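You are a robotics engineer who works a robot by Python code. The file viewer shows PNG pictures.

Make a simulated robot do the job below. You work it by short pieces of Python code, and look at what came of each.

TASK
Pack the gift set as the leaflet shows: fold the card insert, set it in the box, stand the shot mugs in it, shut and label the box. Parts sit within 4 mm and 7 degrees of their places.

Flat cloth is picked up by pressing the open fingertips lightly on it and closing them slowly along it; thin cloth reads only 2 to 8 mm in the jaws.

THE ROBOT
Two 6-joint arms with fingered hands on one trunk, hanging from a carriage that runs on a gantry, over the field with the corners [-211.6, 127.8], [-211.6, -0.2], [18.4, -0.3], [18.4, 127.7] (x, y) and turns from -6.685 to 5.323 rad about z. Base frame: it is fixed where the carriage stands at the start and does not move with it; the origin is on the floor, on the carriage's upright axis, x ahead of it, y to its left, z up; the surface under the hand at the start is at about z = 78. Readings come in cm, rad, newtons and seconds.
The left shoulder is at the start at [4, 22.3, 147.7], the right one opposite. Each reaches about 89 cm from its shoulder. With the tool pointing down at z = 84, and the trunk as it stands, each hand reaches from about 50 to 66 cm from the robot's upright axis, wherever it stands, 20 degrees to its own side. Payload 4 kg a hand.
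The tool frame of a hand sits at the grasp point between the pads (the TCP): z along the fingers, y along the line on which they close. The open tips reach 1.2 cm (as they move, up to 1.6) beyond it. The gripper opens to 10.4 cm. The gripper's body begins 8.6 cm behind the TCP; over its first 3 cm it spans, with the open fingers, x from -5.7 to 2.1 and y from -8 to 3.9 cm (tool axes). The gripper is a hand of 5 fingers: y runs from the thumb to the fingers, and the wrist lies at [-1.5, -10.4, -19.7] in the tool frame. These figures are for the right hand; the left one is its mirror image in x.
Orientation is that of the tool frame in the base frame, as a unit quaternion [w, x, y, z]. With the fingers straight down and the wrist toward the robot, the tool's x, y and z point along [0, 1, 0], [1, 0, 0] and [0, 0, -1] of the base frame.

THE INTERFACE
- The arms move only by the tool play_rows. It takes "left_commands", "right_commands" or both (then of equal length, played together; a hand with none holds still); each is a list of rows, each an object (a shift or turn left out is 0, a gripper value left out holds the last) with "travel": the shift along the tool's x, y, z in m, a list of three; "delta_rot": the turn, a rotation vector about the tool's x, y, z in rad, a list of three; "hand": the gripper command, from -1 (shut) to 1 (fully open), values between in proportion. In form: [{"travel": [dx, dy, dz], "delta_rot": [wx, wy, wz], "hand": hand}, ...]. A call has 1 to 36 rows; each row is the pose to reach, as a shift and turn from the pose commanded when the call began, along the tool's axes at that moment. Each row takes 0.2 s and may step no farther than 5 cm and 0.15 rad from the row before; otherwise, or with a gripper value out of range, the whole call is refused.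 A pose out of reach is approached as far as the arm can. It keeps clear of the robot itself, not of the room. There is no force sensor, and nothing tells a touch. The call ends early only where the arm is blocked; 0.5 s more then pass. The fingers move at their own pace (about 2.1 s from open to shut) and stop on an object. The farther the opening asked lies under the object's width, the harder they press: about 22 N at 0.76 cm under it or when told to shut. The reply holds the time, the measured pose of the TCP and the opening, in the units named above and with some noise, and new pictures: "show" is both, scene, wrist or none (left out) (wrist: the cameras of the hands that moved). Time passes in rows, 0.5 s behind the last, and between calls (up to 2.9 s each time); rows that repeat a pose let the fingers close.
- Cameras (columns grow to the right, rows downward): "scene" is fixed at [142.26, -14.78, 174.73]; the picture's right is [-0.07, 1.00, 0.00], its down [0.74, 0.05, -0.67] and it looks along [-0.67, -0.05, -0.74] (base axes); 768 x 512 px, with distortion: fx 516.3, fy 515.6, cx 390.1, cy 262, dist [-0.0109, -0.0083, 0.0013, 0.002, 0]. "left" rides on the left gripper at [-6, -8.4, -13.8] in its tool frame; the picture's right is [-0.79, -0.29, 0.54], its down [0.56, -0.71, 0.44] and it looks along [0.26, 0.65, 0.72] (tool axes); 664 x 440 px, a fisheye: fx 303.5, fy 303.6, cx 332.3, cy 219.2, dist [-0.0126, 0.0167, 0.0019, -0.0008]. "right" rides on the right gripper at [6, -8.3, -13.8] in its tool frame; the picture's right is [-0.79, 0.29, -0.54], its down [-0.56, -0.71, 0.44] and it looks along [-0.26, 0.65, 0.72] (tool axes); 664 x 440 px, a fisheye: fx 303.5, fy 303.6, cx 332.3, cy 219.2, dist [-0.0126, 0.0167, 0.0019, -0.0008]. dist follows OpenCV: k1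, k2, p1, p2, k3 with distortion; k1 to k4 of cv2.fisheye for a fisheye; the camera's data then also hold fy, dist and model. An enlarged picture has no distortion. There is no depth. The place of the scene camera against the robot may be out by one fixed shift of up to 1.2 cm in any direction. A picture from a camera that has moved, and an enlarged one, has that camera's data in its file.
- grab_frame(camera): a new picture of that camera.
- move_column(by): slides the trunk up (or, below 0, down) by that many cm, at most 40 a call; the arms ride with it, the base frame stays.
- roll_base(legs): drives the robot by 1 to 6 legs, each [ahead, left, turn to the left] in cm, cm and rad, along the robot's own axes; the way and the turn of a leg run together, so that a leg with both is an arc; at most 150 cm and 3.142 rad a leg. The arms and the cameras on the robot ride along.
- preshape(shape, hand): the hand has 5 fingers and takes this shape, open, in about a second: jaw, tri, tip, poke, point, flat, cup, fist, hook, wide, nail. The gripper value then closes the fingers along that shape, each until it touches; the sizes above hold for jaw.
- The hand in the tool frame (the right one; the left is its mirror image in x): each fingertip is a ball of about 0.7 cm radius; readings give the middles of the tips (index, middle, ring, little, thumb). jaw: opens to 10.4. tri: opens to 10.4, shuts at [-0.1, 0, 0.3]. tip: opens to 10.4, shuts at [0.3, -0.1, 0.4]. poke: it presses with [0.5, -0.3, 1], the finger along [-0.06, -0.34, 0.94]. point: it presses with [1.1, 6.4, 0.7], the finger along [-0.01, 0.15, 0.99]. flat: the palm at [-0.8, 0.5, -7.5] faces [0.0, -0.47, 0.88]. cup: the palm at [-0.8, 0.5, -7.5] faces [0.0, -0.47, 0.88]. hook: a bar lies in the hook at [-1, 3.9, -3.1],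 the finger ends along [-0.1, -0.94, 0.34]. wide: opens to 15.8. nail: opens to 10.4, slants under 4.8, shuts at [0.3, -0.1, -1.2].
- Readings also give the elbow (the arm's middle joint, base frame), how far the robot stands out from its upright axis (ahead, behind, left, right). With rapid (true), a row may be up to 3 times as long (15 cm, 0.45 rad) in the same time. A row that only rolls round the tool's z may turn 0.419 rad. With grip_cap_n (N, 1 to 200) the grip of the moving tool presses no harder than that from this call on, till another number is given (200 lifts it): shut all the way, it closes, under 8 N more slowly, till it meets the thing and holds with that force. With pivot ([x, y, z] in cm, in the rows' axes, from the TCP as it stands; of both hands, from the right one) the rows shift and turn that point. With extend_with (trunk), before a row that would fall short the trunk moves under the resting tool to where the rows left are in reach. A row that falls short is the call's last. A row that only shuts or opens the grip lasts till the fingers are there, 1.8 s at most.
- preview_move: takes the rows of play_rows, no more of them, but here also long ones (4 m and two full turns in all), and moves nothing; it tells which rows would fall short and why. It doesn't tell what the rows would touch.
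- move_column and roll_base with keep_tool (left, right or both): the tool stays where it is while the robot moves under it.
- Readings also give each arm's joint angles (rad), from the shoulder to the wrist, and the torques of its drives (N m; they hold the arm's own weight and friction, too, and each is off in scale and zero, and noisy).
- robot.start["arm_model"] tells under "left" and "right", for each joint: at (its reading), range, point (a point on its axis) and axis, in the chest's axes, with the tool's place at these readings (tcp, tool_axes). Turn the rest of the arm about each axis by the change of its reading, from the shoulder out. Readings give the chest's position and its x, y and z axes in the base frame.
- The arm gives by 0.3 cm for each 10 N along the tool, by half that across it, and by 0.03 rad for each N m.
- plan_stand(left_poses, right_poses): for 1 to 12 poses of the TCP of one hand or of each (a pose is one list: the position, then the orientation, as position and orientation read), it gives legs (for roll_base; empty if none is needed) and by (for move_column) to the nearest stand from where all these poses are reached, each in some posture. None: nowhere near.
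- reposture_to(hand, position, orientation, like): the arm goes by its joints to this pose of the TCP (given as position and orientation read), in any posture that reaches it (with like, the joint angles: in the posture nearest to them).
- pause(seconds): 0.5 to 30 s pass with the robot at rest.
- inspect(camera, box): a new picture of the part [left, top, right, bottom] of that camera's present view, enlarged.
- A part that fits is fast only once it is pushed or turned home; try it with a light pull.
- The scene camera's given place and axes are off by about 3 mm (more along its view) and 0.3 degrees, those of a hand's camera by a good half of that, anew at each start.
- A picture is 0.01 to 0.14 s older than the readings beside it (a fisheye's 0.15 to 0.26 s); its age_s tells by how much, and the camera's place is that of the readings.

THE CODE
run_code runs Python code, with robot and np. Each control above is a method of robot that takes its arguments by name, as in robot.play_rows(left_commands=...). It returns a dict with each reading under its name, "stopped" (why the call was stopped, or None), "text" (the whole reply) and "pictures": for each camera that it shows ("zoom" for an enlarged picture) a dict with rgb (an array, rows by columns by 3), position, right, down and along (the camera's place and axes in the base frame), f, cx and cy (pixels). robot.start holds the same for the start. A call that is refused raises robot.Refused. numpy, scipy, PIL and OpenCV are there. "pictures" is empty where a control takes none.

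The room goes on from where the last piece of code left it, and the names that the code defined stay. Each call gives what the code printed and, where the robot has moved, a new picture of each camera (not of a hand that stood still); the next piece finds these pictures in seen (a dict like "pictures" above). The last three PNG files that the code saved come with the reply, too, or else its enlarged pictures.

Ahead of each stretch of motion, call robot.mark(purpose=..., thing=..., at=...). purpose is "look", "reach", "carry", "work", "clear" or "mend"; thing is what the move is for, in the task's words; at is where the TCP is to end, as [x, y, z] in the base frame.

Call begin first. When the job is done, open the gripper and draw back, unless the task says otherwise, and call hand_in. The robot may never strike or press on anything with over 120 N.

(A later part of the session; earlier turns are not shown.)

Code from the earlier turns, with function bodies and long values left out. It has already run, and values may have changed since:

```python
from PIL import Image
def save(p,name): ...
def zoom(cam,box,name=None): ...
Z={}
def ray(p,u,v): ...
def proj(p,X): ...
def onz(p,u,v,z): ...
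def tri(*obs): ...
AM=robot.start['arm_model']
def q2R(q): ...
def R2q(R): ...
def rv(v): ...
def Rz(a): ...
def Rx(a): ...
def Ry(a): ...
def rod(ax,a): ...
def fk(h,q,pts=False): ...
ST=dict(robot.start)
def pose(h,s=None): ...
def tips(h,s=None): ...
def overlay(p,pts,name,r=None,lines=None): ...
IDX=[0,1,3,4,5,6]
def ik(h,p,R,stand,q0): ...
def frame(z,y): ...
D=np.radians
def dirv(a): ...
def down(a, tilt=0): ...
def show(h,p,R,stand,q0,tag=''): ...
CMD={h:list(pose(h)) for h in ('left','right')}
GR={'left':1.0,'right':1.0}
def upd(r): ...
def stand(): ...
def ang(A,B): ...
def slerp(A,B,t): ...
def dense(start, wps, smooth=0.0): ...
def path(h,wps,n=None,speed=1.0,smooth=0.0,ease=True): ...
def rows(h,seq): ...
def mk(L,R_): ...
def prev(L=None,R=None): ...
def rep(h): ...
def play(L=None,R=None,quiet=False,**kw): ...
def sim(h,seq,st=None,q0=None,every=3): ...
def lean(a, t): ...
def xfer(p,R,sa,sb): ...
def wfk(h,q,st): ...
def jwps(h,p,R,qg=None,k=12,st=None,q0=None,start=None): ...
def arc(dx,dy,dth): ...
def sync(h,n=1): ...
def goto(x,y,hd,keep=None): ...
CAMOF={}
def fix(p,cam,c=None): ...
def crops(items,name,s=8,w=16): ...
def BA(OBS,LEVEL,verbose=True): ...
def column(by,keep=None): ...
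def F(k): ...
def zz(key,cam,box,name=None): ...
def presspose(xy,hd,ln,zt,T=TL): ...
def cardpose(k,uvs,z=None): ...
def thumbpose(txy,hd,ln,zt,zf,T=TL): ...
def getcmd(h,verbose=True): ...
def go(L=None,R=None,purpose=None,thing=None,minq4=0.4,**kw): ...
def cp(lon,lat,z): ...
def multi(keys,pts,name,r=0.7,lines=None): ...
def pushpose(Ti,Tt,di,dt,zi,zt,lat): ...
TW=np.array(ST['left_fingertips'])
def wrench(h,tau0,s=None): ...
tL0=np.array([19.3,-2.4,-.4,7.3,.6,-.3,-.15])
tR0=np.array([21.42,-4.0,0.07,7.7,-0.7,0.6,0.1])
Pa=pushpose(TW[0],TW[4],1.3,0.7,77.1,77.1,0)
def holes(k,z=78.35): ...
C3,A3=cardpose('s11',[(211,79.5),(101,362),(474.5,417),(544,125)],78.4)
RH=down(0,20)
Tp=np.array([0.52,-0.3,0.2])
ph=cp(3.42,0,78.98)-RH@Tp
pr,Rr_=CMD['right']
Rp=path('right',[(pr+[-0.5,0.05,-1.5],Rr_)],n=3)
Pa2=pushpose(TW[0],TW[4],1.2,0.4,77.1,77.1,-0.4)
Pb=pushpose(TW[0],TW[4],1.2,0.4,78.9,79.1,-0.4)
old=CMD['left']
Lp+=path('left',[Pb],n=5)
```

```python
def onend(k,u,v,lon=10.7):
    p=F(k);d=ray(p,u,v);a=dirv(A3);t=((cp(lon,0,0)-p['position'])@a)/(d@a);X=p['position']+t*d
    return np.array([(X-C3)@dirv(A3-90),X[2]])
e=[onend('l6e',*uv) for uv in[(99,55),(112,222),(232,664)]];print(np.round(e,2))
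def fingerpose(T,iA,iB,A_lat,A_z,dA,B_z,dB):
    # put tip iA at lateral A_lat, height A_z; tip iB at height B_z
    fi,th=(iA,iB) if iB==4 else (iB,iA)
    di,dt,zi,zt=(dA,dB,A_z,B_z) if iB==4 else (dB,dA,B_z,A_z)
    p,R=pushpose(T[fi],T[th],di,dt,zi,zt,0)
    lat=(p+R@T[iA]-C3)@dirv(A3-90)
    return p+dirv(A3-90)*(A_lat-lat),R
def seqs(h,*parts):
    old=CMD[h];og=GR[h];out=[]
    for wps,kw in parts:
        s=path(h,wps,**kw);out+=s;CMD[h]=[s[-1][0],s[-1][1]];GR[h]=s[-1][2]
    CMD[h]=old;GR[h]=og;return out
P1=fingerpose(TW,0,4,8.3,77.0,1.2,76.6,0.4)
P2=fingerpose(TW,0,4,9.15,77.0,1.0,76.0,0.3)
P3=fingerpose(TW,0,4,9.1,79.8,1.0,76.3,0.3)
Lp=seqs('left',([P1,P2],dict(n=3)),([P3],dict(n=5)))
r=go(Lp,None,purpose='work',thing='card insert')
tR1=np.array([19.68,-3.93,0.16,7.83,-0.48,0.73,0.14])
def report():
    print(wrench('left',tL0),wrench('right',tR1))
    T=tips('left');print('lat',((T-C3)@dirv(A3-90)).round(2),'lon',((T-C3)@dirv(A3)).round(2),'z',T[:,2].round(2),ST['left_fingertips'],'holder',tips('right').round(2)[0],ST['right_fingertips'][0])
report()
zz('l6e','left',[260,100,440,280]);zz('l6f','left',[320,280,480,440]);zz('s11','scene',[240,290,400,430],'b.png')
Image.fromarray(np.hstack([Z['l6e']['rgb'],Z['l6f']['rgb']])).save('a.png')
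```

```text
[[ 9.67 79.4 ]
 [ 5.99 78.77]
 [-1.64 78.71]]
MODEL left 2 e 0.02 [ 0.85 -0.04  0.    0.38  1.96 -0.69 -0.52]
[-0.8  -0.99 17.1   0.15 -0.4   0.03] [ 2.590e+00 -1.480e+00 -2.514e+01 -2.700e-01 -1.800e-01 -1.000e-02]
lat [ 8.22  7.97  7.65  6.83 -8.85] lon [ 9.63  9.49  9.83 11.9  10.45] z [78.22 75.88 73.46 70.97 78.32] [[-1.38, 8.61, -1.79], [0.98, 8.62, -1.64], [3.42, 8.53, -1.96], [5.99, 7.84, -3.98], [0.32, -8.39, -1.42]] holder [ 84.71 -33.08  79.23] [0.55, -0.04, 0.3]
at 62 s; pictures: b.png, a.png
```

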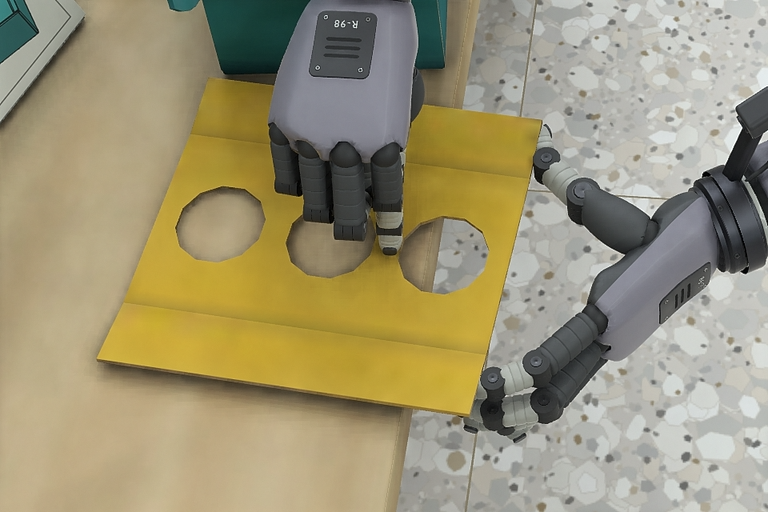

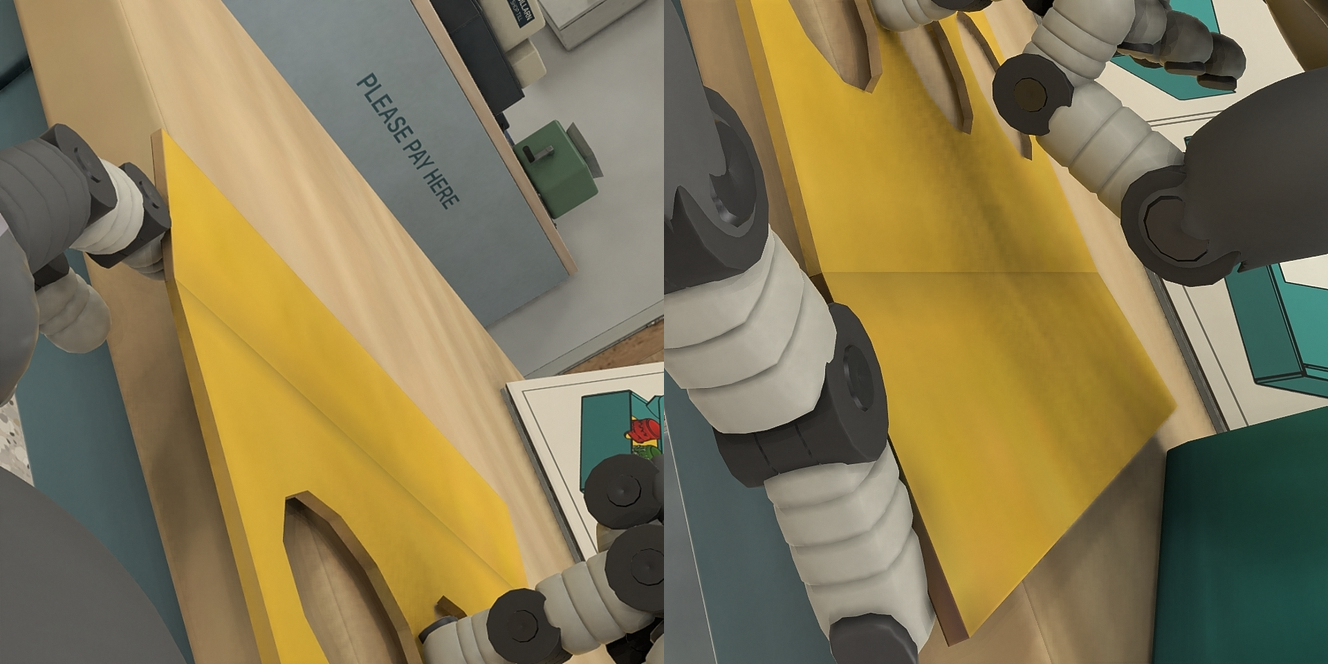

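```python
P1=fingerpose(TW,0,4,8.3,77.0,1.2,76.7,0.8)
P2=fingerpose(TW,0,4,9.15,77.0,1.0,76.4,1.8)
P3=fingerpose(TW,0,4,9.1,79.8,1.0,76.5,1.8)
Lp=seqs('left',([P1,P2],dict(n=3)),([P3],dict(n=5)))
sim('left',Lp,every=2)
r=go(Lp,None,purpose='work',thing='card insert')
report()
zz('l6e','left',[260,100,440,280]);zz('l6f','left',[320,280,480,440]);zz('s11','scene',[240,290,400,430],'b.png')
Image.fromarray(np.hstack([Z['l6e']['rgb'],Z['l6f']['rgb']])).save('a.png')
```

```text
1 [ 84.8 -28.6  76. ] e0.0 [ 0.67 -0.09  0.75  1.67 -0.57 -0.18] elb [51.  7. 89.] wr [76. -8. 75.]
   3 [ 85.5 -28.9  76.2] e0.0 [ 0.7  -0.09  0.68  1.82 -0.54 -0.36] elb [52.  6. 89.] wr [76. -9. 75.]
   5 [ 85.6 -28.9  76.8] e0.0 [ 0.72 -0.08  0.63  1.94 -0.57 -0.52] elb [52.  7. 90.] wr [76. -9. 75.]
   7 [ 85.7 -28.9  77.4] e0.0 [ 0.76 -0.06  0.55  2.06 -0.62 -0.68] elb [53.  7. 91.] wr [77. -9. 75.]
left rows 8 worst 0.01 jump 0.16
left pos [ 85.8  -28.92  77.13] err [ 0.1  -0.02 -0.24] rot err [-0.011  0.03  -0.001] gap 15.72 
   q [0.785, -0.059, 0.0, 0.48, 2.094, -0.634, -0.695] tau [30.88, -2.93, -0.49, 12.64, 2.44, -2.55, -0.6] elb [54.54, 6.54, 91.5]
[-1.42  2.3  14.51  0.41 -0.77 -0.08] [  1.66  -0.33 -25.62  -0.24  -0.19   0.04]
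lat [ 9.12  9.54  9.66  9.15 -7.66] lon [ 9.56  9.57  9.86 11.82  8.8 ] z [79.25 76.9  74.46 71.81 76.41] [[-1.4, 8.41, -1.61], [0.98, 8.62, -1.64], [3.42, 8.53, -1.96], [5.99, 7.84, -3.98], [-0.07, -8.57, -1.36]] holder [ 84.71 -33.23  79.18] [0.48, 0.04, 0.31]
at 65 s; pictures: scene, left, b.png, a.png
```

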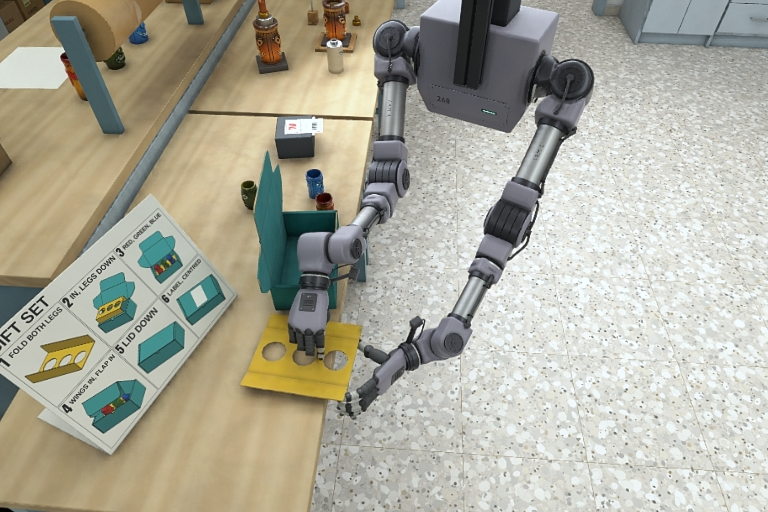

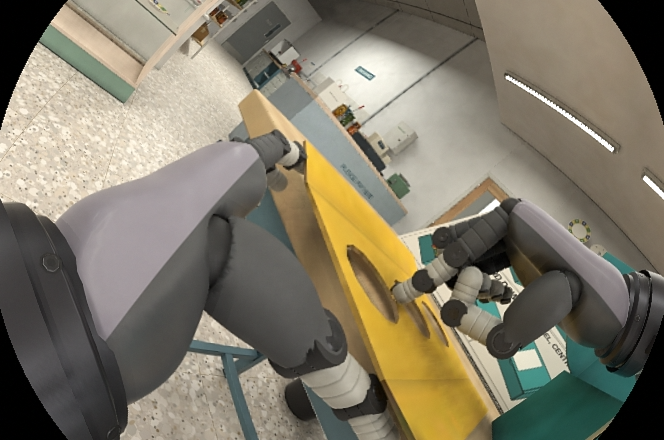

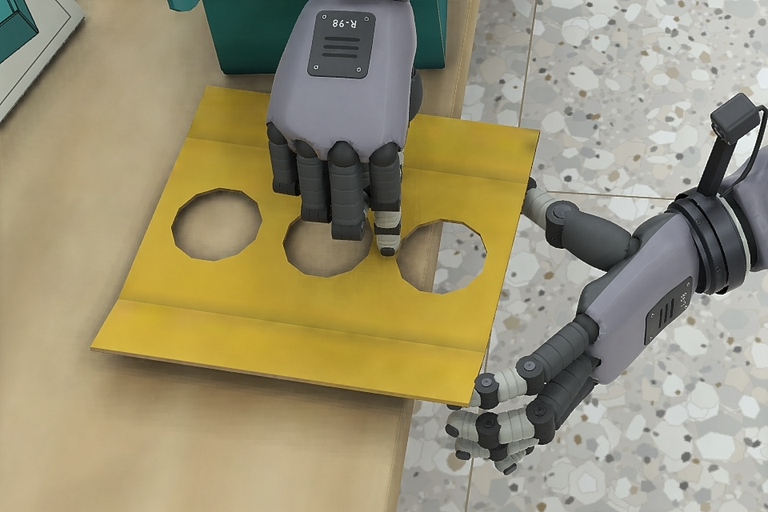

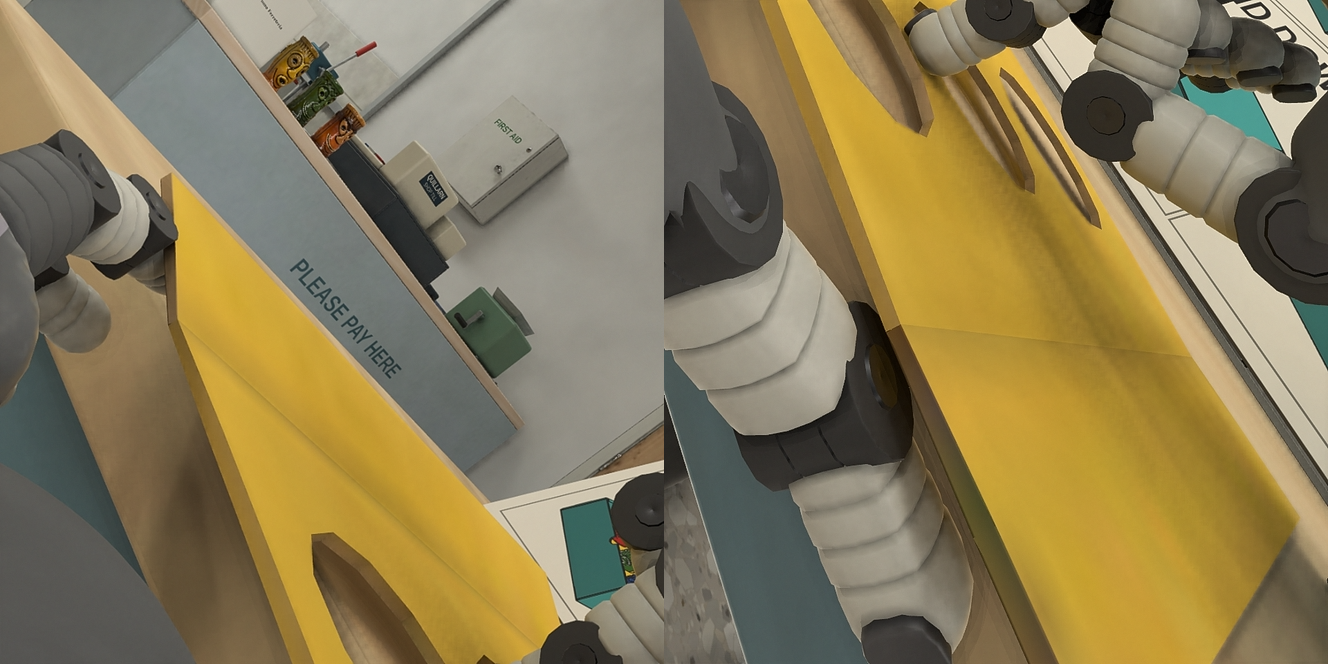

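```python
e=[onend('l6e',*uv) for uv in[(172,175),(177,322),(322,664)]];print(np.round(e,2))
e=[onend('l6f',*uv) for uv in[(125,0),(237,326),(394,664)]];print(np.round(e,2))
Z['loaded']=Z['l6e'];CAMOF['loaded']='left'
P4=fingerpose(TW,0,4,9.1,76.9,1.0,76.4,1.8)
r=go(path('left',[P4],n=4),None,purpose='work',thing='card insert')
report()
zz('l6e','left',[260,100,440,280]);zz('l6f','left',[320,280,480,440]);zz('s11','scene',[240,290,400,430],'b.png')
Image.fromarray(np.hstack([Z['l6e']['rgb'],Z['l6f']['rgb']])).save('a.png')
```

```text
[[ 9.6  80.24]
 [ 5.92 78.97]
 [-1.31 78.63]]
[[-1.21 78.73]
 [-5.69 78.19]
 [-8.68 78.23]]
left pos [ 85.53 -28.85  75.96] err [0.11 0.03 0.08] rot err [-0.001 -0.005  0.001] gap 15.78 
   q [0.677, -0.096, 0.0, 0.721, 1.752, -0.52, -0.271] tau [20.09, -1.93, -0.49, 6.73, 0.79, -0.5, -0.19] elb [51.21, 6.32, 88.99]
[-0.38  0.6   0.23 -0.01 -0.03 -0.1 ] [  3.94   0.11 -19.46  -0.19  -0.11   0.02]
lat [ 9.12  9.16  8.96  8.11 -7.95] lon [ 9.73  9.62  9.93 11.92  8.84] z [76.93 74.61 72.18 69.63 76.38] [[-1.33, 8.48, -1.74], [0.98, 8.62, -1.64], [3.42, 8.53, -1.96], [5.99, 7.84, -3.98], [-0.07, -8.57, -1.36]] holder [ 84.87 -33.13  78.73] [0.61, 0.18, 0.36]
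at 67 s; pictures: scene, right, left, b.png, a.png
```

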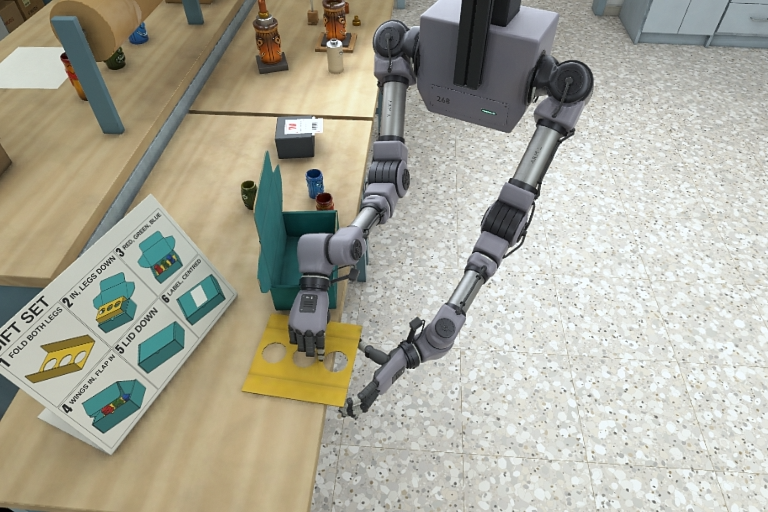

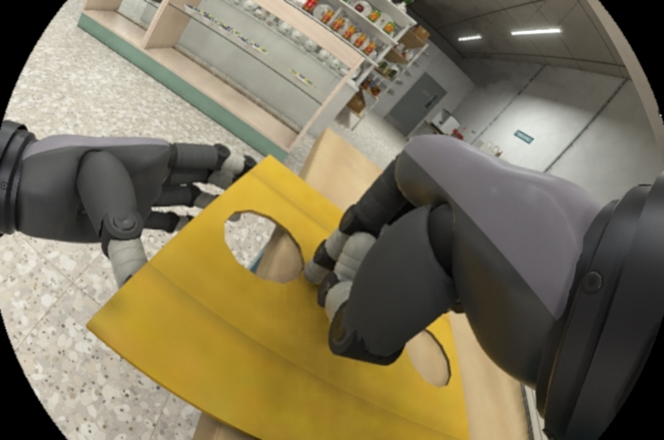

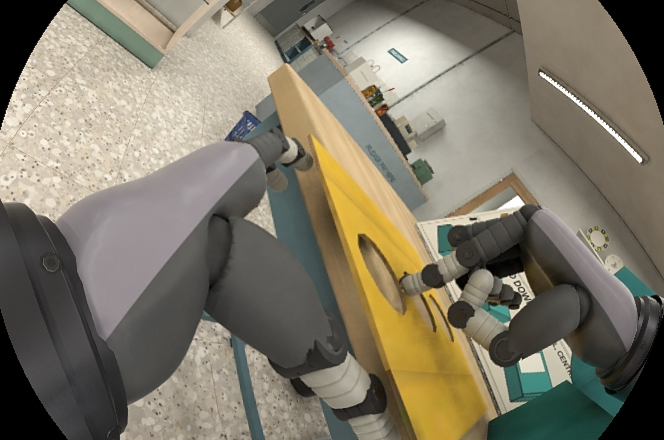

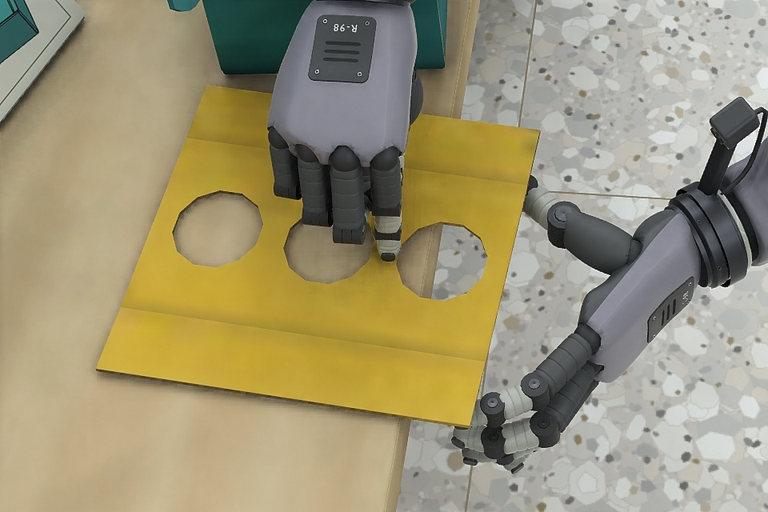

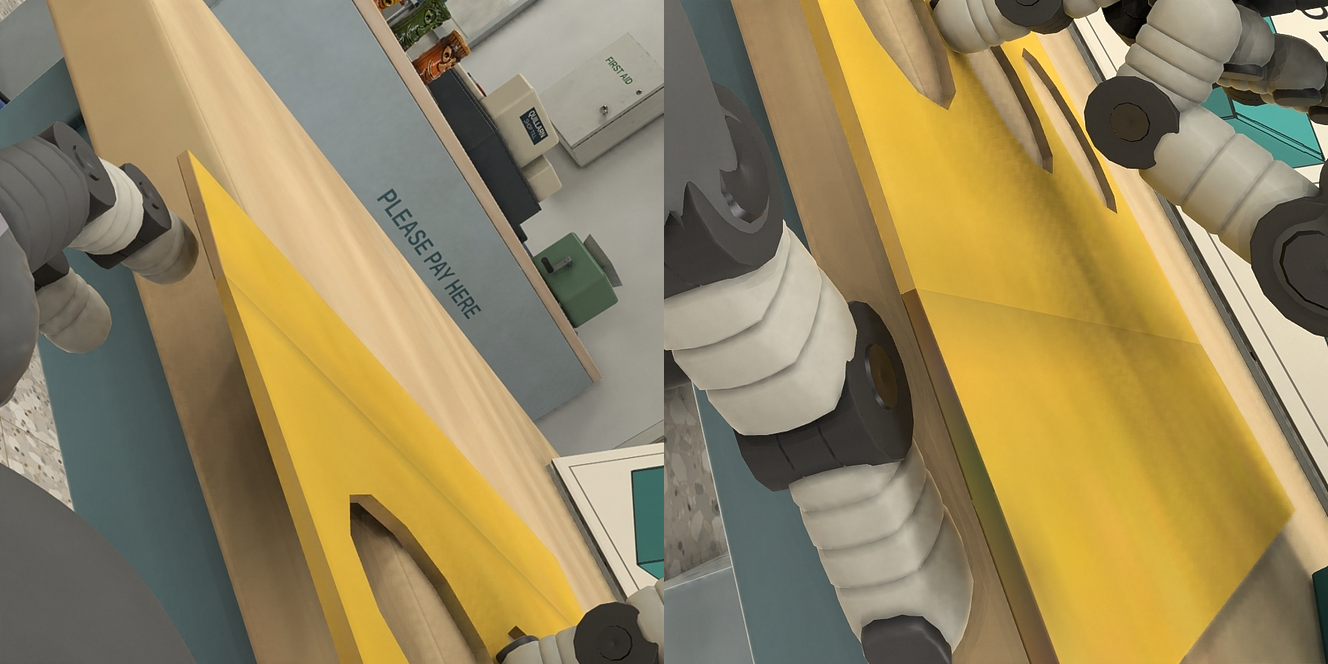

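```python
C3,A3=cardpose('s11',[(206.5,86),(96,369.5),(471,425),(540,130)],78.42);print(C3,A3)
RPin=frame(dirv(A3+180),[0,0,-1])
p0,R0=CMD['left']
def gw(gap): return gap/7.9-1
Lp=path('left',[(p0+dirv(A3)*4.0,R0,gw(14)),(cp(13.5,1.5,77.5),slerp(R0,RPin,0.55),gw(7)),(cp(13,2.7,78.2),RPin,gw(3.6)),(cp(9.6,2.7,78.2),RPin,gw(3.6))],smooth=0.7,speed=0.9)
pr,Rr_=CMD['right']
Rp=path('right',[(pr+[0.4,0,1.2],Rr_)],n=4)
sim('left',Lp)
r=go(Lp,Rp,purpose='reach',thing='card insert');report()
zz('s12','scene',[240,290,400,430],'a.png');
```

```text
[[ 73.89 -46.44  78.42]
 [ 93.68 -48.21  78.42]
 [ 95.49 -26.84  78.42]
 [ 75.71 -25.14  78.42]]
[ 84.68994113 -36.66002855  78.42      ] 85.13697538133057
   2 [ 86.  -24.7  76.1] e0.0 [ 0.56 -0.08  0.98  1.38 -0.55  0.21] elb [49.  8. 86.] wr [77. -4. 76.]
   5 [ 86.6 -24.1  76.7] e0.0 [ 0.56 -0.11  1.08  0.93 -0.68  0.88] elb [48.  7. 86.] wr [78. -4. 80.]
   8 [ 87.2 -23.5  77.3] e0.0 [ 0.62 -0.09  1.07  0.77 -0.89  1.28] elb [50.  7. 88.] wr [80. -3. 84.]
   11 [ 87.7 -23.5  77.7] e0.0 [ 0.75 -0.07  0.94  0.77 -1.09  1.55] elb [53.  7. 91.] wr [83. -3. 87.]
   14 [ 88.3 -23.8  78.1] e0.0 [ 0.97 -0.04  0.58  0.86 -1.2   1.69] elb [58.  6. 97.] wr [87. -4. 88.]
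   15 [ 88.4 -24.5  78.2] e0.6 [ 1.13 -0.04  0.27  0.92 -1.16  1.64] elb [ 60.   5. 102.] wr [88. -4. 89.]
   16 [ 88.3 -26.2  78.2] e1.2 [ 1.25 -0.06  0.05  0.94 -1.08  1.58] elb [ 61.   4. 106.] wr [87. -6. 90.]
   17 [ 88.2 -27.3  78.2] e1.6 [ 1.24 -0.08  0.05  0.93 -1.07  1.61] elb [ 60.   3. 106.] wr [86. -6. 89.]
left rows 18 worst 1.59 jump 0.31
MODEL left 15 e 0.6 [ 1.13 -0.04  0.    0.27  0.92 -1.16  1.64]
[-0.38  0.6   0.23 -0.01 -0.03 -0.1 ] [  3.94   0.11 -19.46  -0.19  -0.11   0.02]
lat [ 8.65  8.7   8.5   7.65 -8.42] lon [ 9.83  9.72 10.03 12.02  8.98] z [76.93 74.61 72.18 69.63 76.38] [[-1.33, 8.48, -1.74], [0.98, 8.62, -1.64], [3.42, 8.53, -1.96], [5.99, 7.84, -3.98], [-0.07, -8.57, -1.36]] holder [ 84.87 -33.13  78.73] [0.61, 0.18, 0.36]
at 67 s; pictures: a.png
```

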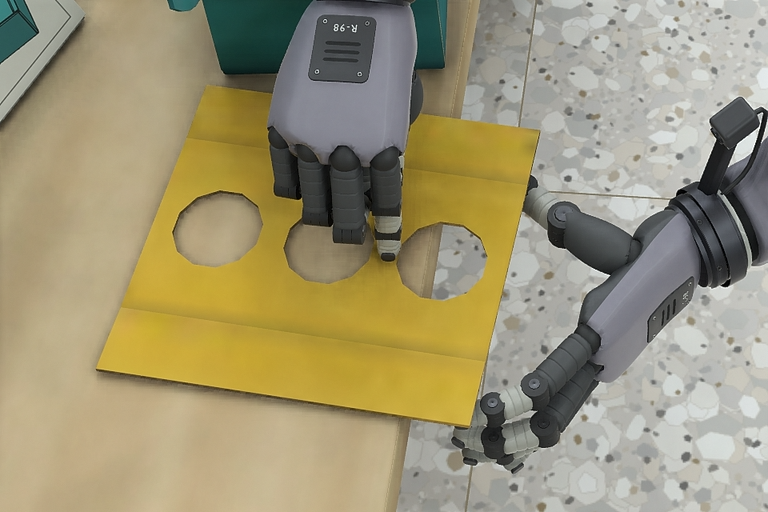

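```python
RPin=frame(dirv(A3+180+14),[0,0,-1]); PPin=cp(9.6,2.5,78.25)
Lp=path('left',[(p0+dirv(A3)*4.0,R0,gw(14)),(cp(13.5,1.0,77.5),slerp(R0,RPin,0.55),gw(7)),(PPin-RPin[:,2]*3.4,RPin,gw(3.6)),(PPin,RPin,gw(3.6))],smooth=0.7,speed=0.9)
sim('left',Lp)
r=go(Lp,Rp,purpose='reach',thing='card insert');report()
zz('s12','scene',[240,290,400,430],'a.png');
```

```text
2 [ 85.9 -24.7  76.1] e0.0 [ 0.55 -0.08  0.99  1.4  -0.53  0.21] elb [48.  8. 86.] wr [76. -5. 76.]
   5 [ 86.3 -24.1  76.7] e0.0 [ 0.52 -0.13  1.12  0.9  -0.61  0.92] elb [47.  7. 86.] wr [76. -4. 79.]
   8 [ 86.7 -23.4  77.3] e0.0 [ 0.54 -0.14  1.17  0.67 -0.79  1.41] elb [47.  7. 86.] wr [77. -4. 83.]
   11 [ 87.1 -23.5  77.8] e0.0 [ 0.6  -0.13  1.15  0.62 -0.99  1.75] elb [49.  6. 87.] wr [79. -4. 86.]
   14 [ 87.3 -23.8  78.1] e0.0 [ 0.7  -0.11  1.06  0.66 -1.16  2.03] elb [52.  6. 90.] wr [82. -5. 88.]
   17 [ 88.  -27.3  78.2] e0.0 [ 0.84 -0.15  0.82  0.67 -1.12  2.09] elb [54.  4. 93.] wr [83. -8. 89.]
left rows 18 worst 0.00 jump 0.27
left pos [ 88.03 -27.39  78.19] err [ 0.04 -0.08 -0.06] rot err [-0.003 -0.002 -0.005] gap 3.57 
   q [0.845, -0.143, 0.0, 0.81, 0.682, -1.117, 2.077] tau [21.31, -2.67, -0.45, 7.04, 0.08, 0.32, -0.08] elb [53.84, 3.6, 93.32]
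right pos [ 84.73 -33.38  79.09] err [0.11 0.18 0.12] rot err [-0.    -0.003  0.001] gap 0.0 
   q [0.73, -0.307, 0.0, 1.065, 0.058, -0.85, -0.337] tau [17.39, -3.75, 0.18, 6.36, -0.49, 0.4, 0.03] elb [39.5, -22.15, 91.35]
[ 5.04 -3.88 -1.49  0.27  0.02 -0.09] [ 1.27  0.01 -3.67 -0.07 -0.03  0.02]
lat [ 3.46  1.65 -0.17 -2.54  2.61] lon [9.32 8.96 8.84 9.56 9.24] z [75.67 75.7  75.6  75.61 80.79] [[-0.84, 2.52, 0.4], [1.0, 2.49, 0.33], [2.8, 2.59, 0.01], [4.93, 2.57, -1.25], [0.0, -2.6, 0.29]] holder [ 85.02 -32.77  78.81] [0.61, 0.18, 0.36]
at 72 s; pictures: scene, left, a.png
```

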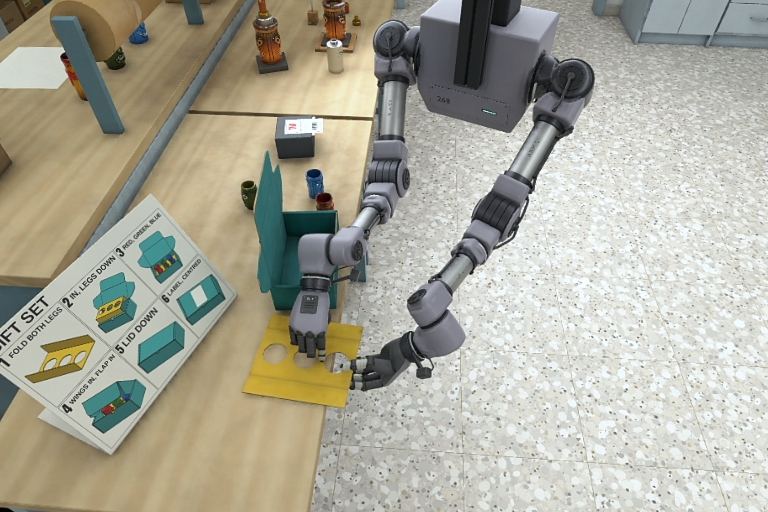

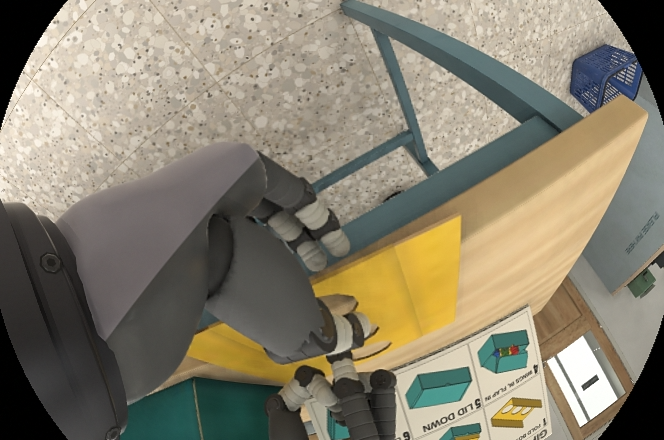

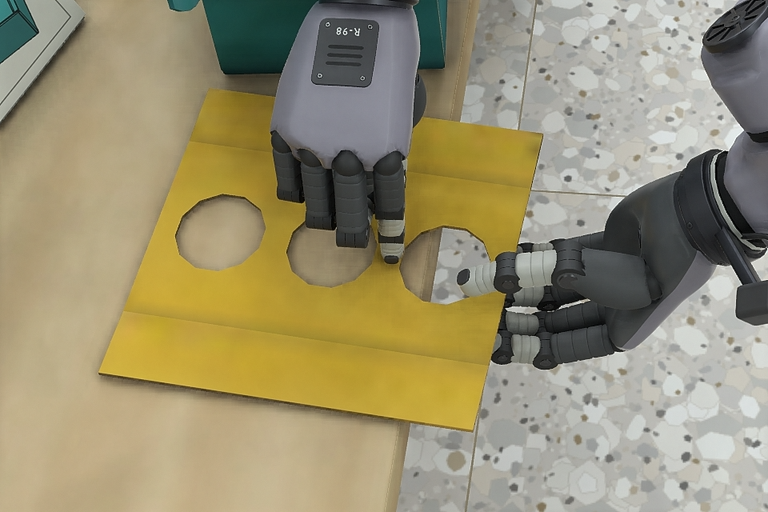

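```python
C3,A3=cardpose('s12',[(208,90),(98.5,373.5),(473,430),(543,134)],78.42);print(C3,A3)
PPin=cp(9.8,2.7,78.25)
Lp=[(PPin,RPin,gw(3.0)),(PPin,RPin,-1)]
r=go(Lp,None,purpose='work',thing='card insert');report();rep('right')
zz('s12','scene',[290,310,400,410],'a.png');zz('l8','left',[250,190,400,340],'b.png');
```

```text
[[ 74.19 -46.28  78.42]
 [ 93.91 -48.01  78.42]
 [ 95.77 -26.7   78.42]
 [ 75.99 -24.93  78.42]]
[ 84.96490417 -36.47725015  78.42      ] 85.08648995100097
left pos [ 88.68 -26.95  78.17] err [ 0.19 -0.01 -0.08] rot err [-0.002 -0.004 -0.005] gap 0.0 
   q [0.86, -0.131, 0.0, 0.778, 0.698, -1.108, 2.059] tau [24.72, -2.5, -0.45, 9.1, 0.53, 0.64, -0.02] elb [54.17, 3.85, 93.94]
[ 4.17 -1.97  3.95  0.26  0.14 -0.05] [-0.15  0.61 -4.27 -0.1  -0.02  0.01]
lat [ 3.68  2.    0.36 -1.69  2.84] lon [9.48 9.19 9.3  9.92 9.55] z [77.7  77.56 77.52 77.67 78.86] [[-0.69, 0.47, 0.51], [1.01, 0.61, 0.39], [2.58, 0.64, -0.11], [4.42, 0.48, -1.2], [0.1, -0.69, 0.25]] holder [ 85.22 -32.9   78.85] [0.56, 0.29, 0.47]
right pos [ 84.79 -33.46  79.19] err [0.17 0.1  0.22] rot err [-0.002 -0.005  0.003] gap 0.0 
   q [0.731, -0.307, 0.0, 1.065, 0.058, -0.852, -0.337] tau [16.43, -3.92, 0.0, 5.87, -0.54, 0.06, 0.01] elb [39.5, -22.15, 91.35]
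at 74 s; pictures: scene, left, a.png, b.png
```

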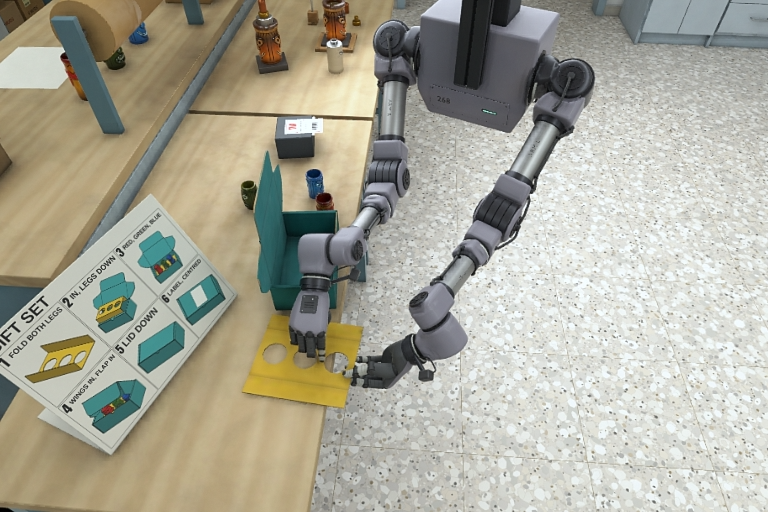

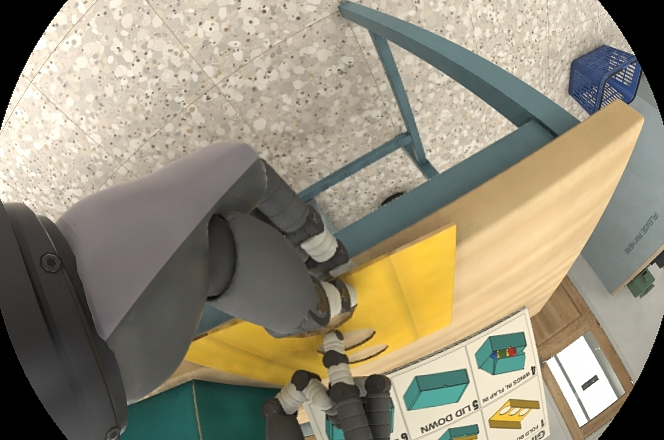

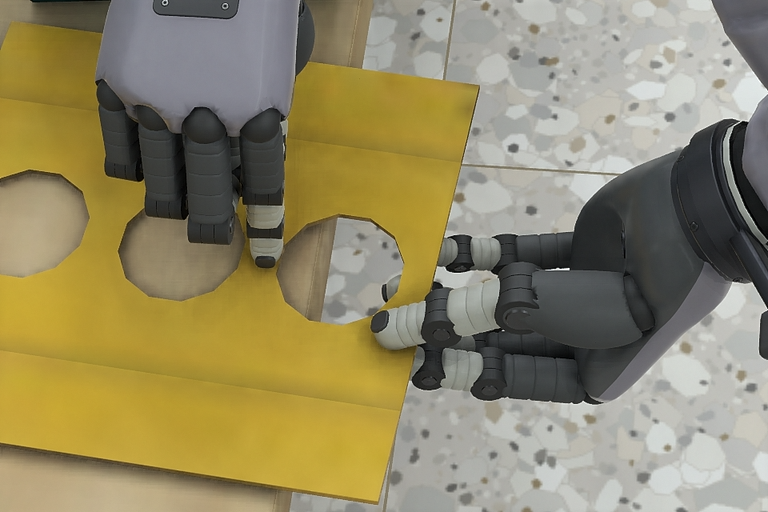

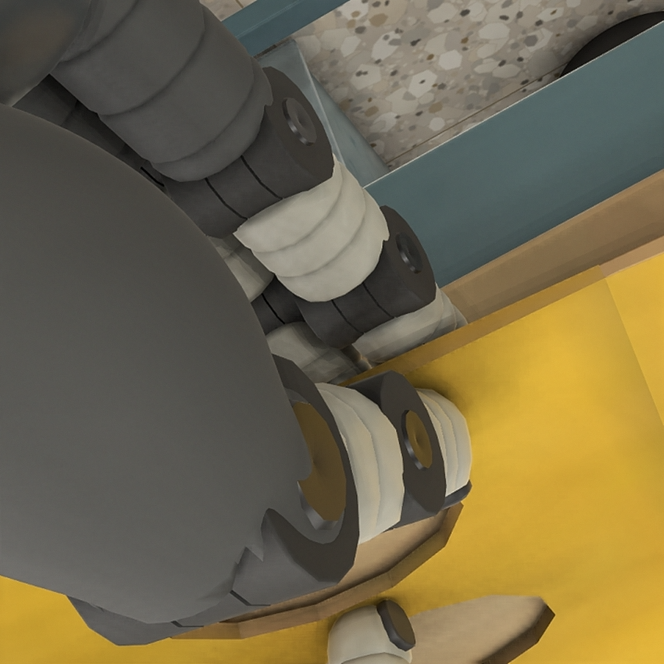

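```python
def cardR(A): return np.stack([dirv(A),dirv(A+90),[0,0,1]],1)   # x long, y toward near leg, z up
Rc0=cardR(A3); Cc0=np.r_[C3[:2],78.22]
pl,Rl=CMD['left']
HC=(Rl.T@(Cc0-pl),Rl.T@Rc0)
def card_of(p,R): return p+R@HC[0],R@HC[1]
Rl1=Rz(D(20))@Rl; pl1=np.array([88.3,-25,93.0])
Cc1,Rc1=card_of(pl1,Rl1)
print([(Cc1+Rc1@[a*10.7,b*9.94,0]).round(1) for a,b in[(1,1),(1,-1),(-1,-1),(-1,1)]])
PTIP=np.array([1.1,6.3,0.2])
RR1=down(15,25); pr1=Cc1+Rc1@[8.7,9.1,4.0]-RR1@PTIP
pr,Rr_=CMD['right']
Rp=path('right',[(pr+[-0.5,0.5,5],Rr_),(np.array([78,-30,92]),slerp(Rr_,RR1,0.6)),(pr1,RR1)],smooth=1.0,n=12)
Lp=[(pl,Rl,-1)]*4+path('left',[(pl+[0,1,3],Rz(D(8))@Rl),(pl1+[0,0,-8],Rl1),(pl1,Rl1)],smooth=0.8,n=13)
sim('right',Rp);sim('left',Lp);print(pr1)
for (p,R,g),(p2,R2,_) in zip(Lp[::2],(Rp+[Rp[-1]]*9)[::2]):
    c_,r_=card_of(p,R);print((c_+r_@[-10.7,9.94,0]).round(1),p2.round(1))
prev(Lp,Rp);
```

```text
[array([ 75.9, -27.4,  93. ]), array([ 95.1, -22.2,  93. ]), array([100.6, -42.9,  93. ]), array([ 81.4, -48.1,  93. ])]
   2 [ 83.8 -32.9  83.4] e0.0 [ 0.72 -0.33  1.21  0.03 -0.99 -0.33] elb [ 39. -21.  91.] wr [ 67. -35.  98.]
   5 [ 80.5 -31.2  88.7] e0.0 [ 0.68 -0.36  1.48  0.08 -1.21 -0.4 ] elb [ 39. -20.  90.] wr [ 64. -34. 103.]
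   8 [ 75.9 -30.7  92.8] e0.0 [ 0.63 -0.35  1.73  0.19 -1.43 -0.46] elb [ 38. -20.  89.] wr [ 59. -36. 107.]
   11 [ 71.9 -31.7  94.5] e0.0 [ 0.59 -0.27  1.9   0.33 -1.56 -0.46] elb [ 36. -22.  88.] wr [ 55. -38. 108.]
right rows 12 worst 0.02 jump 0.09
   2 [ 88.5 -26.9  78.2] e0.0 [ 0.86 -0.14  0.78  0.69 -1.11  2.07] elb [54.  4. 94.] wr [84. -8. 89.]
   5 [ 88.5 -26.5  79.5] e0.0 [ 0.8  -0.15  0.92  0.62 -1.13  2.18] elb [53.  4. 92.] wr [83. -8. 90.]
   8 [ 88.4 -25.6  82.6] e0.0 [ 0.7  -0.21  1.17  0.43 -1.16  2.4 ] elb [50.  3. 90.] wr [80. -8. 93.]
   11 [ 88.3 -25.1  86. ] e0.0 [ 0.67 -0.27  1.3   0.27 -1.2   2.56] elb [48.  2. 90.] wr [78. -8. 96.]
   14 [ 88.3 -25.   91.1] e0.0 [ 0.72 -0.29  1.38  0.23 -1.3   2.62] elb [49.  1. 91.] wr [ 77.  -9. 102.]
   16 [ 88.3 -25.   93. ] e0.0 [ 0.74 -0.29  1.4   0.22 -1.34  2.64] elb [49.  0. 91.] wr [ 77.  -8. 103.]
left rows 17 worst 0.02 jump 0.10
[ 71.88087594 -31.69553819  94.48876651]
[ 74.1 -46.3  78.2] [ 84.5 -33.5  79.7]
[ 74.1 -46.3  78.2] [ 83.8 -32.9  83.4]
[ 74.5 -46.4  78.6] [ 81.8 -31.9  87. ]
[ 76.3 -47.   80.5] [ 79.1 -30.7  90.3]
[ 78.5 -47.6  82.5] [ 75.9 -30.7  92.8]
[ 80.5 -48.   84.7] [ 72.6 -31.5  94.2]
[ 81.4 -48.1  87.6] [ 71.9 -31.7  94.5]
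[ 81.4 -48.1  91. ] [ 71.9 -31.7  94.5]
[ 81.4 -48.1  93. ] [ 71.9 -31.7  94.5]
right hand would fall short: row 4, 5, 6, 7, 8, 9, 10, 11, 12, 13, 14, 15, 16, 17 (row 4: the arm would meet the robot's body; short by 0.4 cm and 0.0 rad; another posture of the arm reaches the last pose; with extend_with the robot looks for a place from which the rows are in reach)
left fingertips at the last pose, as now bent (base frame): [[89.1, -25.1, 92.5], [87.7, -25.8, 92.4], [86.0, -26.1, 92.4], [83.9, -26.1, 92.5], [88.5, -25.2, 93.7]]
right fingertips at the last pose, as now bent (base frame): [[72.2, -31.0, 94.2], [69.9, -33.2, 98.5], [69.7, -34.9, 99.1], [69.6, -36.6, 99.6], [69.8, -31.6, 98.0]]
at 74 s; pictures: scene
```

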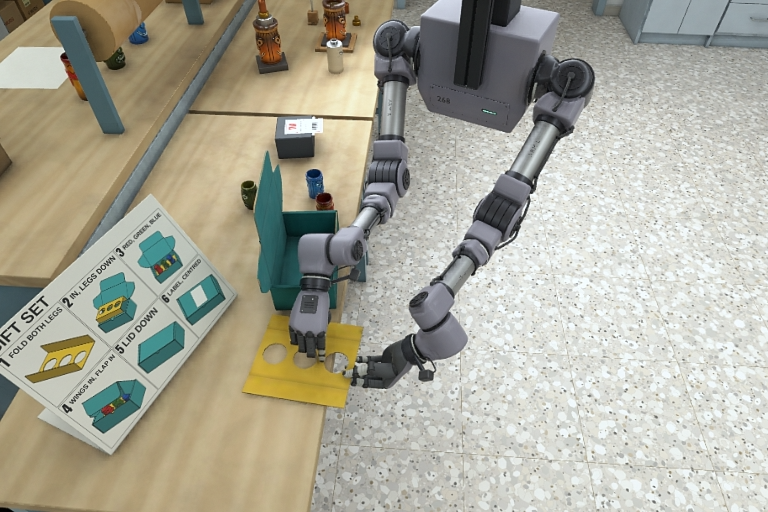

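```python
def legtip(side,th,s=3.2,r=0.75):
    # side +1 near, -1 far; th fold angle downward (deg); tip centre in card frame (y,z)
    t=D(th); return np.array([side*(5.97+s*np.cos(t)+r*np.sin(t)), -s*np.sin(t)+r*np.cos(t)])
def rollabout(p,R,phi):
    c_,r_=card_of(p,R); return p,rv(r_[:,0]*D(phi))@R
st=stand()
for px,py,yaw,hdR,tl in [(93,-26,12,10,20),(94,-27,15,15,20),(93,-28,12,15,15),(95,-28,20,20,20)]:
    print('----',px,py,yaw,hdR,tl)
    Rl1=Rz(D(yaw))@Rl;pl1=np.array([px,py,92.]);RR1=down(hdR,tl)
    Cc1,Rc1=card_of(pl1,Rl1);print([(Cc1+Rc1@[a*10.7,b*9.94,0]).round(1) for a,b in[(-1,-1),(-1,1)]])
    show('left',pl1,Rl1,st,ST['left_joint angles'])
    for th in(0,105):
        show('right',Cc1+Rc1@np.r_[8.7,legtip(1,th)]-RR1@PTIP,RR1,st,ST['right_joint angles'],'near%d'%th)
    p2,R2=rollabout(pl1,Rl1,-55);Cc2,Rc2=card_of(p2,R2)
    show('left',p2,R2,st,ST['left_joint angles'],'rolled')
    for th in(0,105):
        show('right',Cc2+Rc2@np.r_[8.7,legtip(-1,th)]-RR1@PTIP,RR1,st,ST['right_joint angles'],'far%d'%th)
print(Rc2.round(2))
```

```text
---- 93 -26 12 10 20
[array([102.7, -45.5,  92. ]), array([ 83. , -47.9,  92. ])]
 left err 0.01 q [ 0.93 -0.17  1.05  0.46 -1.25  2.47] elb [55.  2. 96.] wr [ 84.  -8. 102.]
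near0 right err 0.01 q [ 0.63 -0.36  1.69  0.13 -1.44 -0.46] elb [ 37. -19.  89.] wr [ 60. -35. 106.]
near105 right err 0.00 q [ 0.64 -0.35  1.51  0.14 -1.27 -0.48] elb [ 38. -20.  90.] wr [ 63. -35. 102.]
rolled left err 0.01 q [ 0.68 -0.25  1.18  0.34 -0.56  1.68] elb [49.  2. 90.] wr [79. -9. 93.]
far0 right err 0.01 q [ 1.11 -0.35  0.88  0.15 -1.06 -0.35] elb [ 46. -23. 102.] wr [ 74. -33. 111.]
far105 right err 0.01 q [ 1.13 -0.34  0.69  0.18 -0.89 -0.39] elb [ 46. -23. 102.] wr [ 76. -33. 106.]
---- 94 -27 15 15 20
[array([104.7, -45.9,  92. ]), array([ 85.1, -49.4,  92. ])]
 left err 0.01 q [ 0.96 -0.19  0.98  0.42 -1.18  2.51] elb [55.  1. 97.] wr [ 85. -10. 102.]
near0 right err 0.01 q [ 0.69 -0.25  1.6   0.3  -1.44 -0.49] elb [ 38. -23.  90.] wr [ 61. -39. 106.]
near105 right err 0.00 q [ 0.71 -0.26  1.41  0.3  -1.28 -0.54] elb [ 39. -23.  91.] wr [ 65. -38. 102.]
rolled left err 0.01 q [ 0.72 -0.27  1.08  0.22 -0.47  1.77] elb [49.  1. 91.] wr [ 79. -11.  93.]
far0 right err 0.00 q [ 1.23 -0.29  0.67  0.32 -1.01 -0.48] elb [ 46. -25. 106.] wr [ 76. -36. 111.]
far105 right err 0.14 q [ 1.38 -0.28  0.23  0.45 -0.72 -0.62] elb [ 47. -26. 110.] wr [ 77. -36. 106.]
---- 93 -28 12 15 15
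[array([102.7, -47.5,  92. ]), array([ 83. , -49.9,  92. ])]
 left err 0.01 q [ 0.97 -0.2   0.97  0.44 -1.2   2.47] elb [55.  1. 97.] wr [ 84. -10. 102.]
near0 right err 0.01 q [ 0.73 -0.26  1.6   0.25 -1.55 -0.47] elb [ 39. -24.  91.] wr [ 61. -39. 108.]
near105 right err 0.00 q [ 0.74 -0.26  1.41  0.25 -1.38 -0.51] elb [ 39. -24.  91.] wr [ 65. -38. 104.]
rolled left err 0.01 q [ 0.72 -0.27  1.1   0.31 -0.51  1.69] elb [49.  1. 91.] wr [ 79. -11.  93.]
far0 right err 0.00 q [ 1.28 -0.28  0.62  0.3  -1.09 -0.46] elb [ 47. -26. 107.] wr [ 76. -37. 113.]
far105 right err 0.40 q [ 1.44 -0.27  0.15  0.41 -0.78 -0.58] elb [ 47. -27. 112.] wr [ 77. -37. 108.]
---- 95 -28 20 20 20
[array([107.3, -45.9,  92. ]), array([ 88.1, -51.1,  92. ])]
 left err 0.00 q [ 0.98 -0.23  0.92  0.32 -1.1   2.6 ] elb [55.  0. 98.] wr [ 84. -12. 102.]
near0 right err 0.01 q [ 0.78 -0.16  1.46  0.46 -1.42 -0.56] elb [ 39. -27.  92.] wr [ 64. -42. 106.]
near105 right err 0.00 q [ 0.81 -0.18  1.27  0.46 -1.27 -0.63] elb [ 40. -27.  92.] wr [ 67. -41. 102.]
rolled left err 0.00 q [ 0.76 -0.31  0.94 -0.06 -0.35  2.03] elb [49. -0. 92.] wr [ 78. -13.  93.]
far0 right err 1.78 q [ 1.42 -0.24  0.32  0.51 -0.89 -0.66] elb [ 47. -28. 112.] wr [ 77. -38. 111.]
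far105 right err 3.01 q [ 1.27 -0.25  0.45  0.44 -0.87 -0.63] elb [ 47. -27. 107.] wr [ 77. -38. 106.]
[[-0.26 -0.55 -0.79]
 [ 0.97 -0.15 -0.21]
 [-0.   -0.82  0.57]]
at 74 s; pictures: none, as the robot has not moved
```

```python
Rl1=Rz(D(13))@Rl; pl1=np.array([93,-27.5,92.0])
Cc1,Rc1=card_of(pl1,Rl1)
RR1=down(15,18); pr1=Cc1+Rc1@[8.7,9.1,4.5]-RR1@PTIP
Rp=path('right',[(pr+[-0.3,-0.3,5],slerp(Rr_,RR1,0.3)),(np.array([80.5,-34.2,91]),slerp(Rr_,RR1,0.8)),(pr1,RR1)],smooth=0.8,n=11)
Lp=[(pl,Rl,-1)]*4+path('left',[(pl+[1.5,0,2.5],Rz(D(5))@Rl),(pl1+[0,0,-7],Rl1),(pl1,Rl1)],smooth=0.8,n=13)
sim('right',Rp);sim('left',Lp);print(pr1)
for (p,R,g),(p2,R2,_) in zip(Lp[::2],(Rp+[Rp[-1]]*9)[::2]):
    c_,r_=card_of(p,R);print((c_+r_@[-10.7,9.94,0]).round(1),p2.round(1))
r=go(Lp,Rp,purpose='carry',thing='card insert')
if r: zz('s13','scene',[230,300,400,450],'a.png');print(ST['left_fingertips'])
```

```text
2 [ 84.1 -33.8  83.3] e0.0 [ 0.76 -0.29  1.17  0.12 -1.01 -0.39] elb [ 40. -23.  92.] wr [ 68. -36.  98.]
   5 [ 81.6 -34.1  88.9] e0.0 [ 0.79 -0.26  1.35  0.22 -1.26 -0.45] elb [ 40. -24.  92.] wr [ 66. -38. 104.]
   8 [ 77.6 -33.4  93.3] e0.0 [ 0.77 -0.25  1.56  0.27 -1.49 -0.45] elb [ 40. -24.  92.] wr [ 62. -39. 109.]
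   10 [ 75.9 -32.9  94.7] e0.0 [ 0.76 -0.26  1.64  0.27 -1.57 -0.45] elb [ 40. -24.  92.] wr [ 61. -38. 110.]
right rows 11 worst 0.01 jump 0.08
   2 [ 88.5 -26.9  78.2] e0.0 [ 0.86 -0.14  0.78  0.69 -1.11  2.07] elb [54.  4. 94.] wr [84. -8. 89.]
   5 [ 89.2 -26.9  79.5] e0.0 [ 0.85 -0.15  0.83  0.65 -1.11  2.14] elb [54.  4. 94.] wr [84. -8. 90.]
   8 [ 91.4 -27.2  82.8] e0.0 [ 0.88 -0.17  0.87  0.55 -1.08  2.29] elb [54.  3. 94.] wr [84. -9. 93.]
   11 [ 92.8 -27.5  86.4] e0.0 [ 0.91 -0.19  0.91  0.47 -1.1   2.4 ] elb [54.  2. 95.] wr [ 84. -10.  97.]
   14 [ 93.  -27.5  90.5] e0.0 [ 0.94 -0.2   0.98  0.44 -1.18  2.47] elb [55.  1. 96.] wr [ 84. -10. 101.]
   16 [ 93.  -27.5  92. ] e0.0 [ 0.95 -0.2   1.01  0.43 -1.21  2.49] elb [55.  1. 96.] wr [ 84. -10. 102.]
left rows 17 worst 0.02 jump 0.05
[ 75.90957181 -32.87821141  94.71340424]
[ 74.1 -46.3  78.2] [ 84.6 -33.6  79.7]
[ 74.1 -46.3  78.2] [ 84.1 -33.8  83.3]
[ 74.6 -46.5  78.6] [ 82.6 -34.   87.1]
[ 77.2 -47.4  80.5] [ 80.5 -34.   90.5]
[ 80.2 -48.5  82.7] [ 77.6 -33.4  93.3]
[ 82.4 -49.3  85.1] [ 75.9 -32.9  94.7]
[ 83.3 -49.6  87.7] [ 75.9 -32.9  94.7]
[ 83.4 -49.6  90.4] [ 75.9 -32.9  94.7]
[ 83.4 -49.6  92. ] [ 75.9 -32.9  94.7]
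left pos [ 93.08 -27.48  91.94] err [ 0.08  0.02 -0.06] rot err [-0.    -0.    -0.002] gap 0.0 
   q [0.951, -0.192, 0.0, 1.0, 0.438, -1.208, 2.482] tau [22.46, -2.09, -0.46, 7.11, -0.07, 0.72, -0.11] elb [55.06, 1.1, 96.5]
right pos [ 75.88 -32.77  94.67] err [-0.03  0.11 -0.04] rot err [-0.001  0.002 -0.002] gap 0.0 
   q [0.759, -0.267, 0.0, 1.641, 0.265, -1.567, -0.449] tau [19.0, -3.46, 0.06, 6.59, -0.02, 0.78, 0.12] elb [39.54, -23.65, 91.83]
[[-0.69, 0.47, 0.51], [0.98, 0.47, 0.47], [2.54, 0.42, -0.19], [4.35, 0.38, -1.29], [0.04, -0.71, 0.18]]
at 79 s; pictures: scene, right, left, a.png
```

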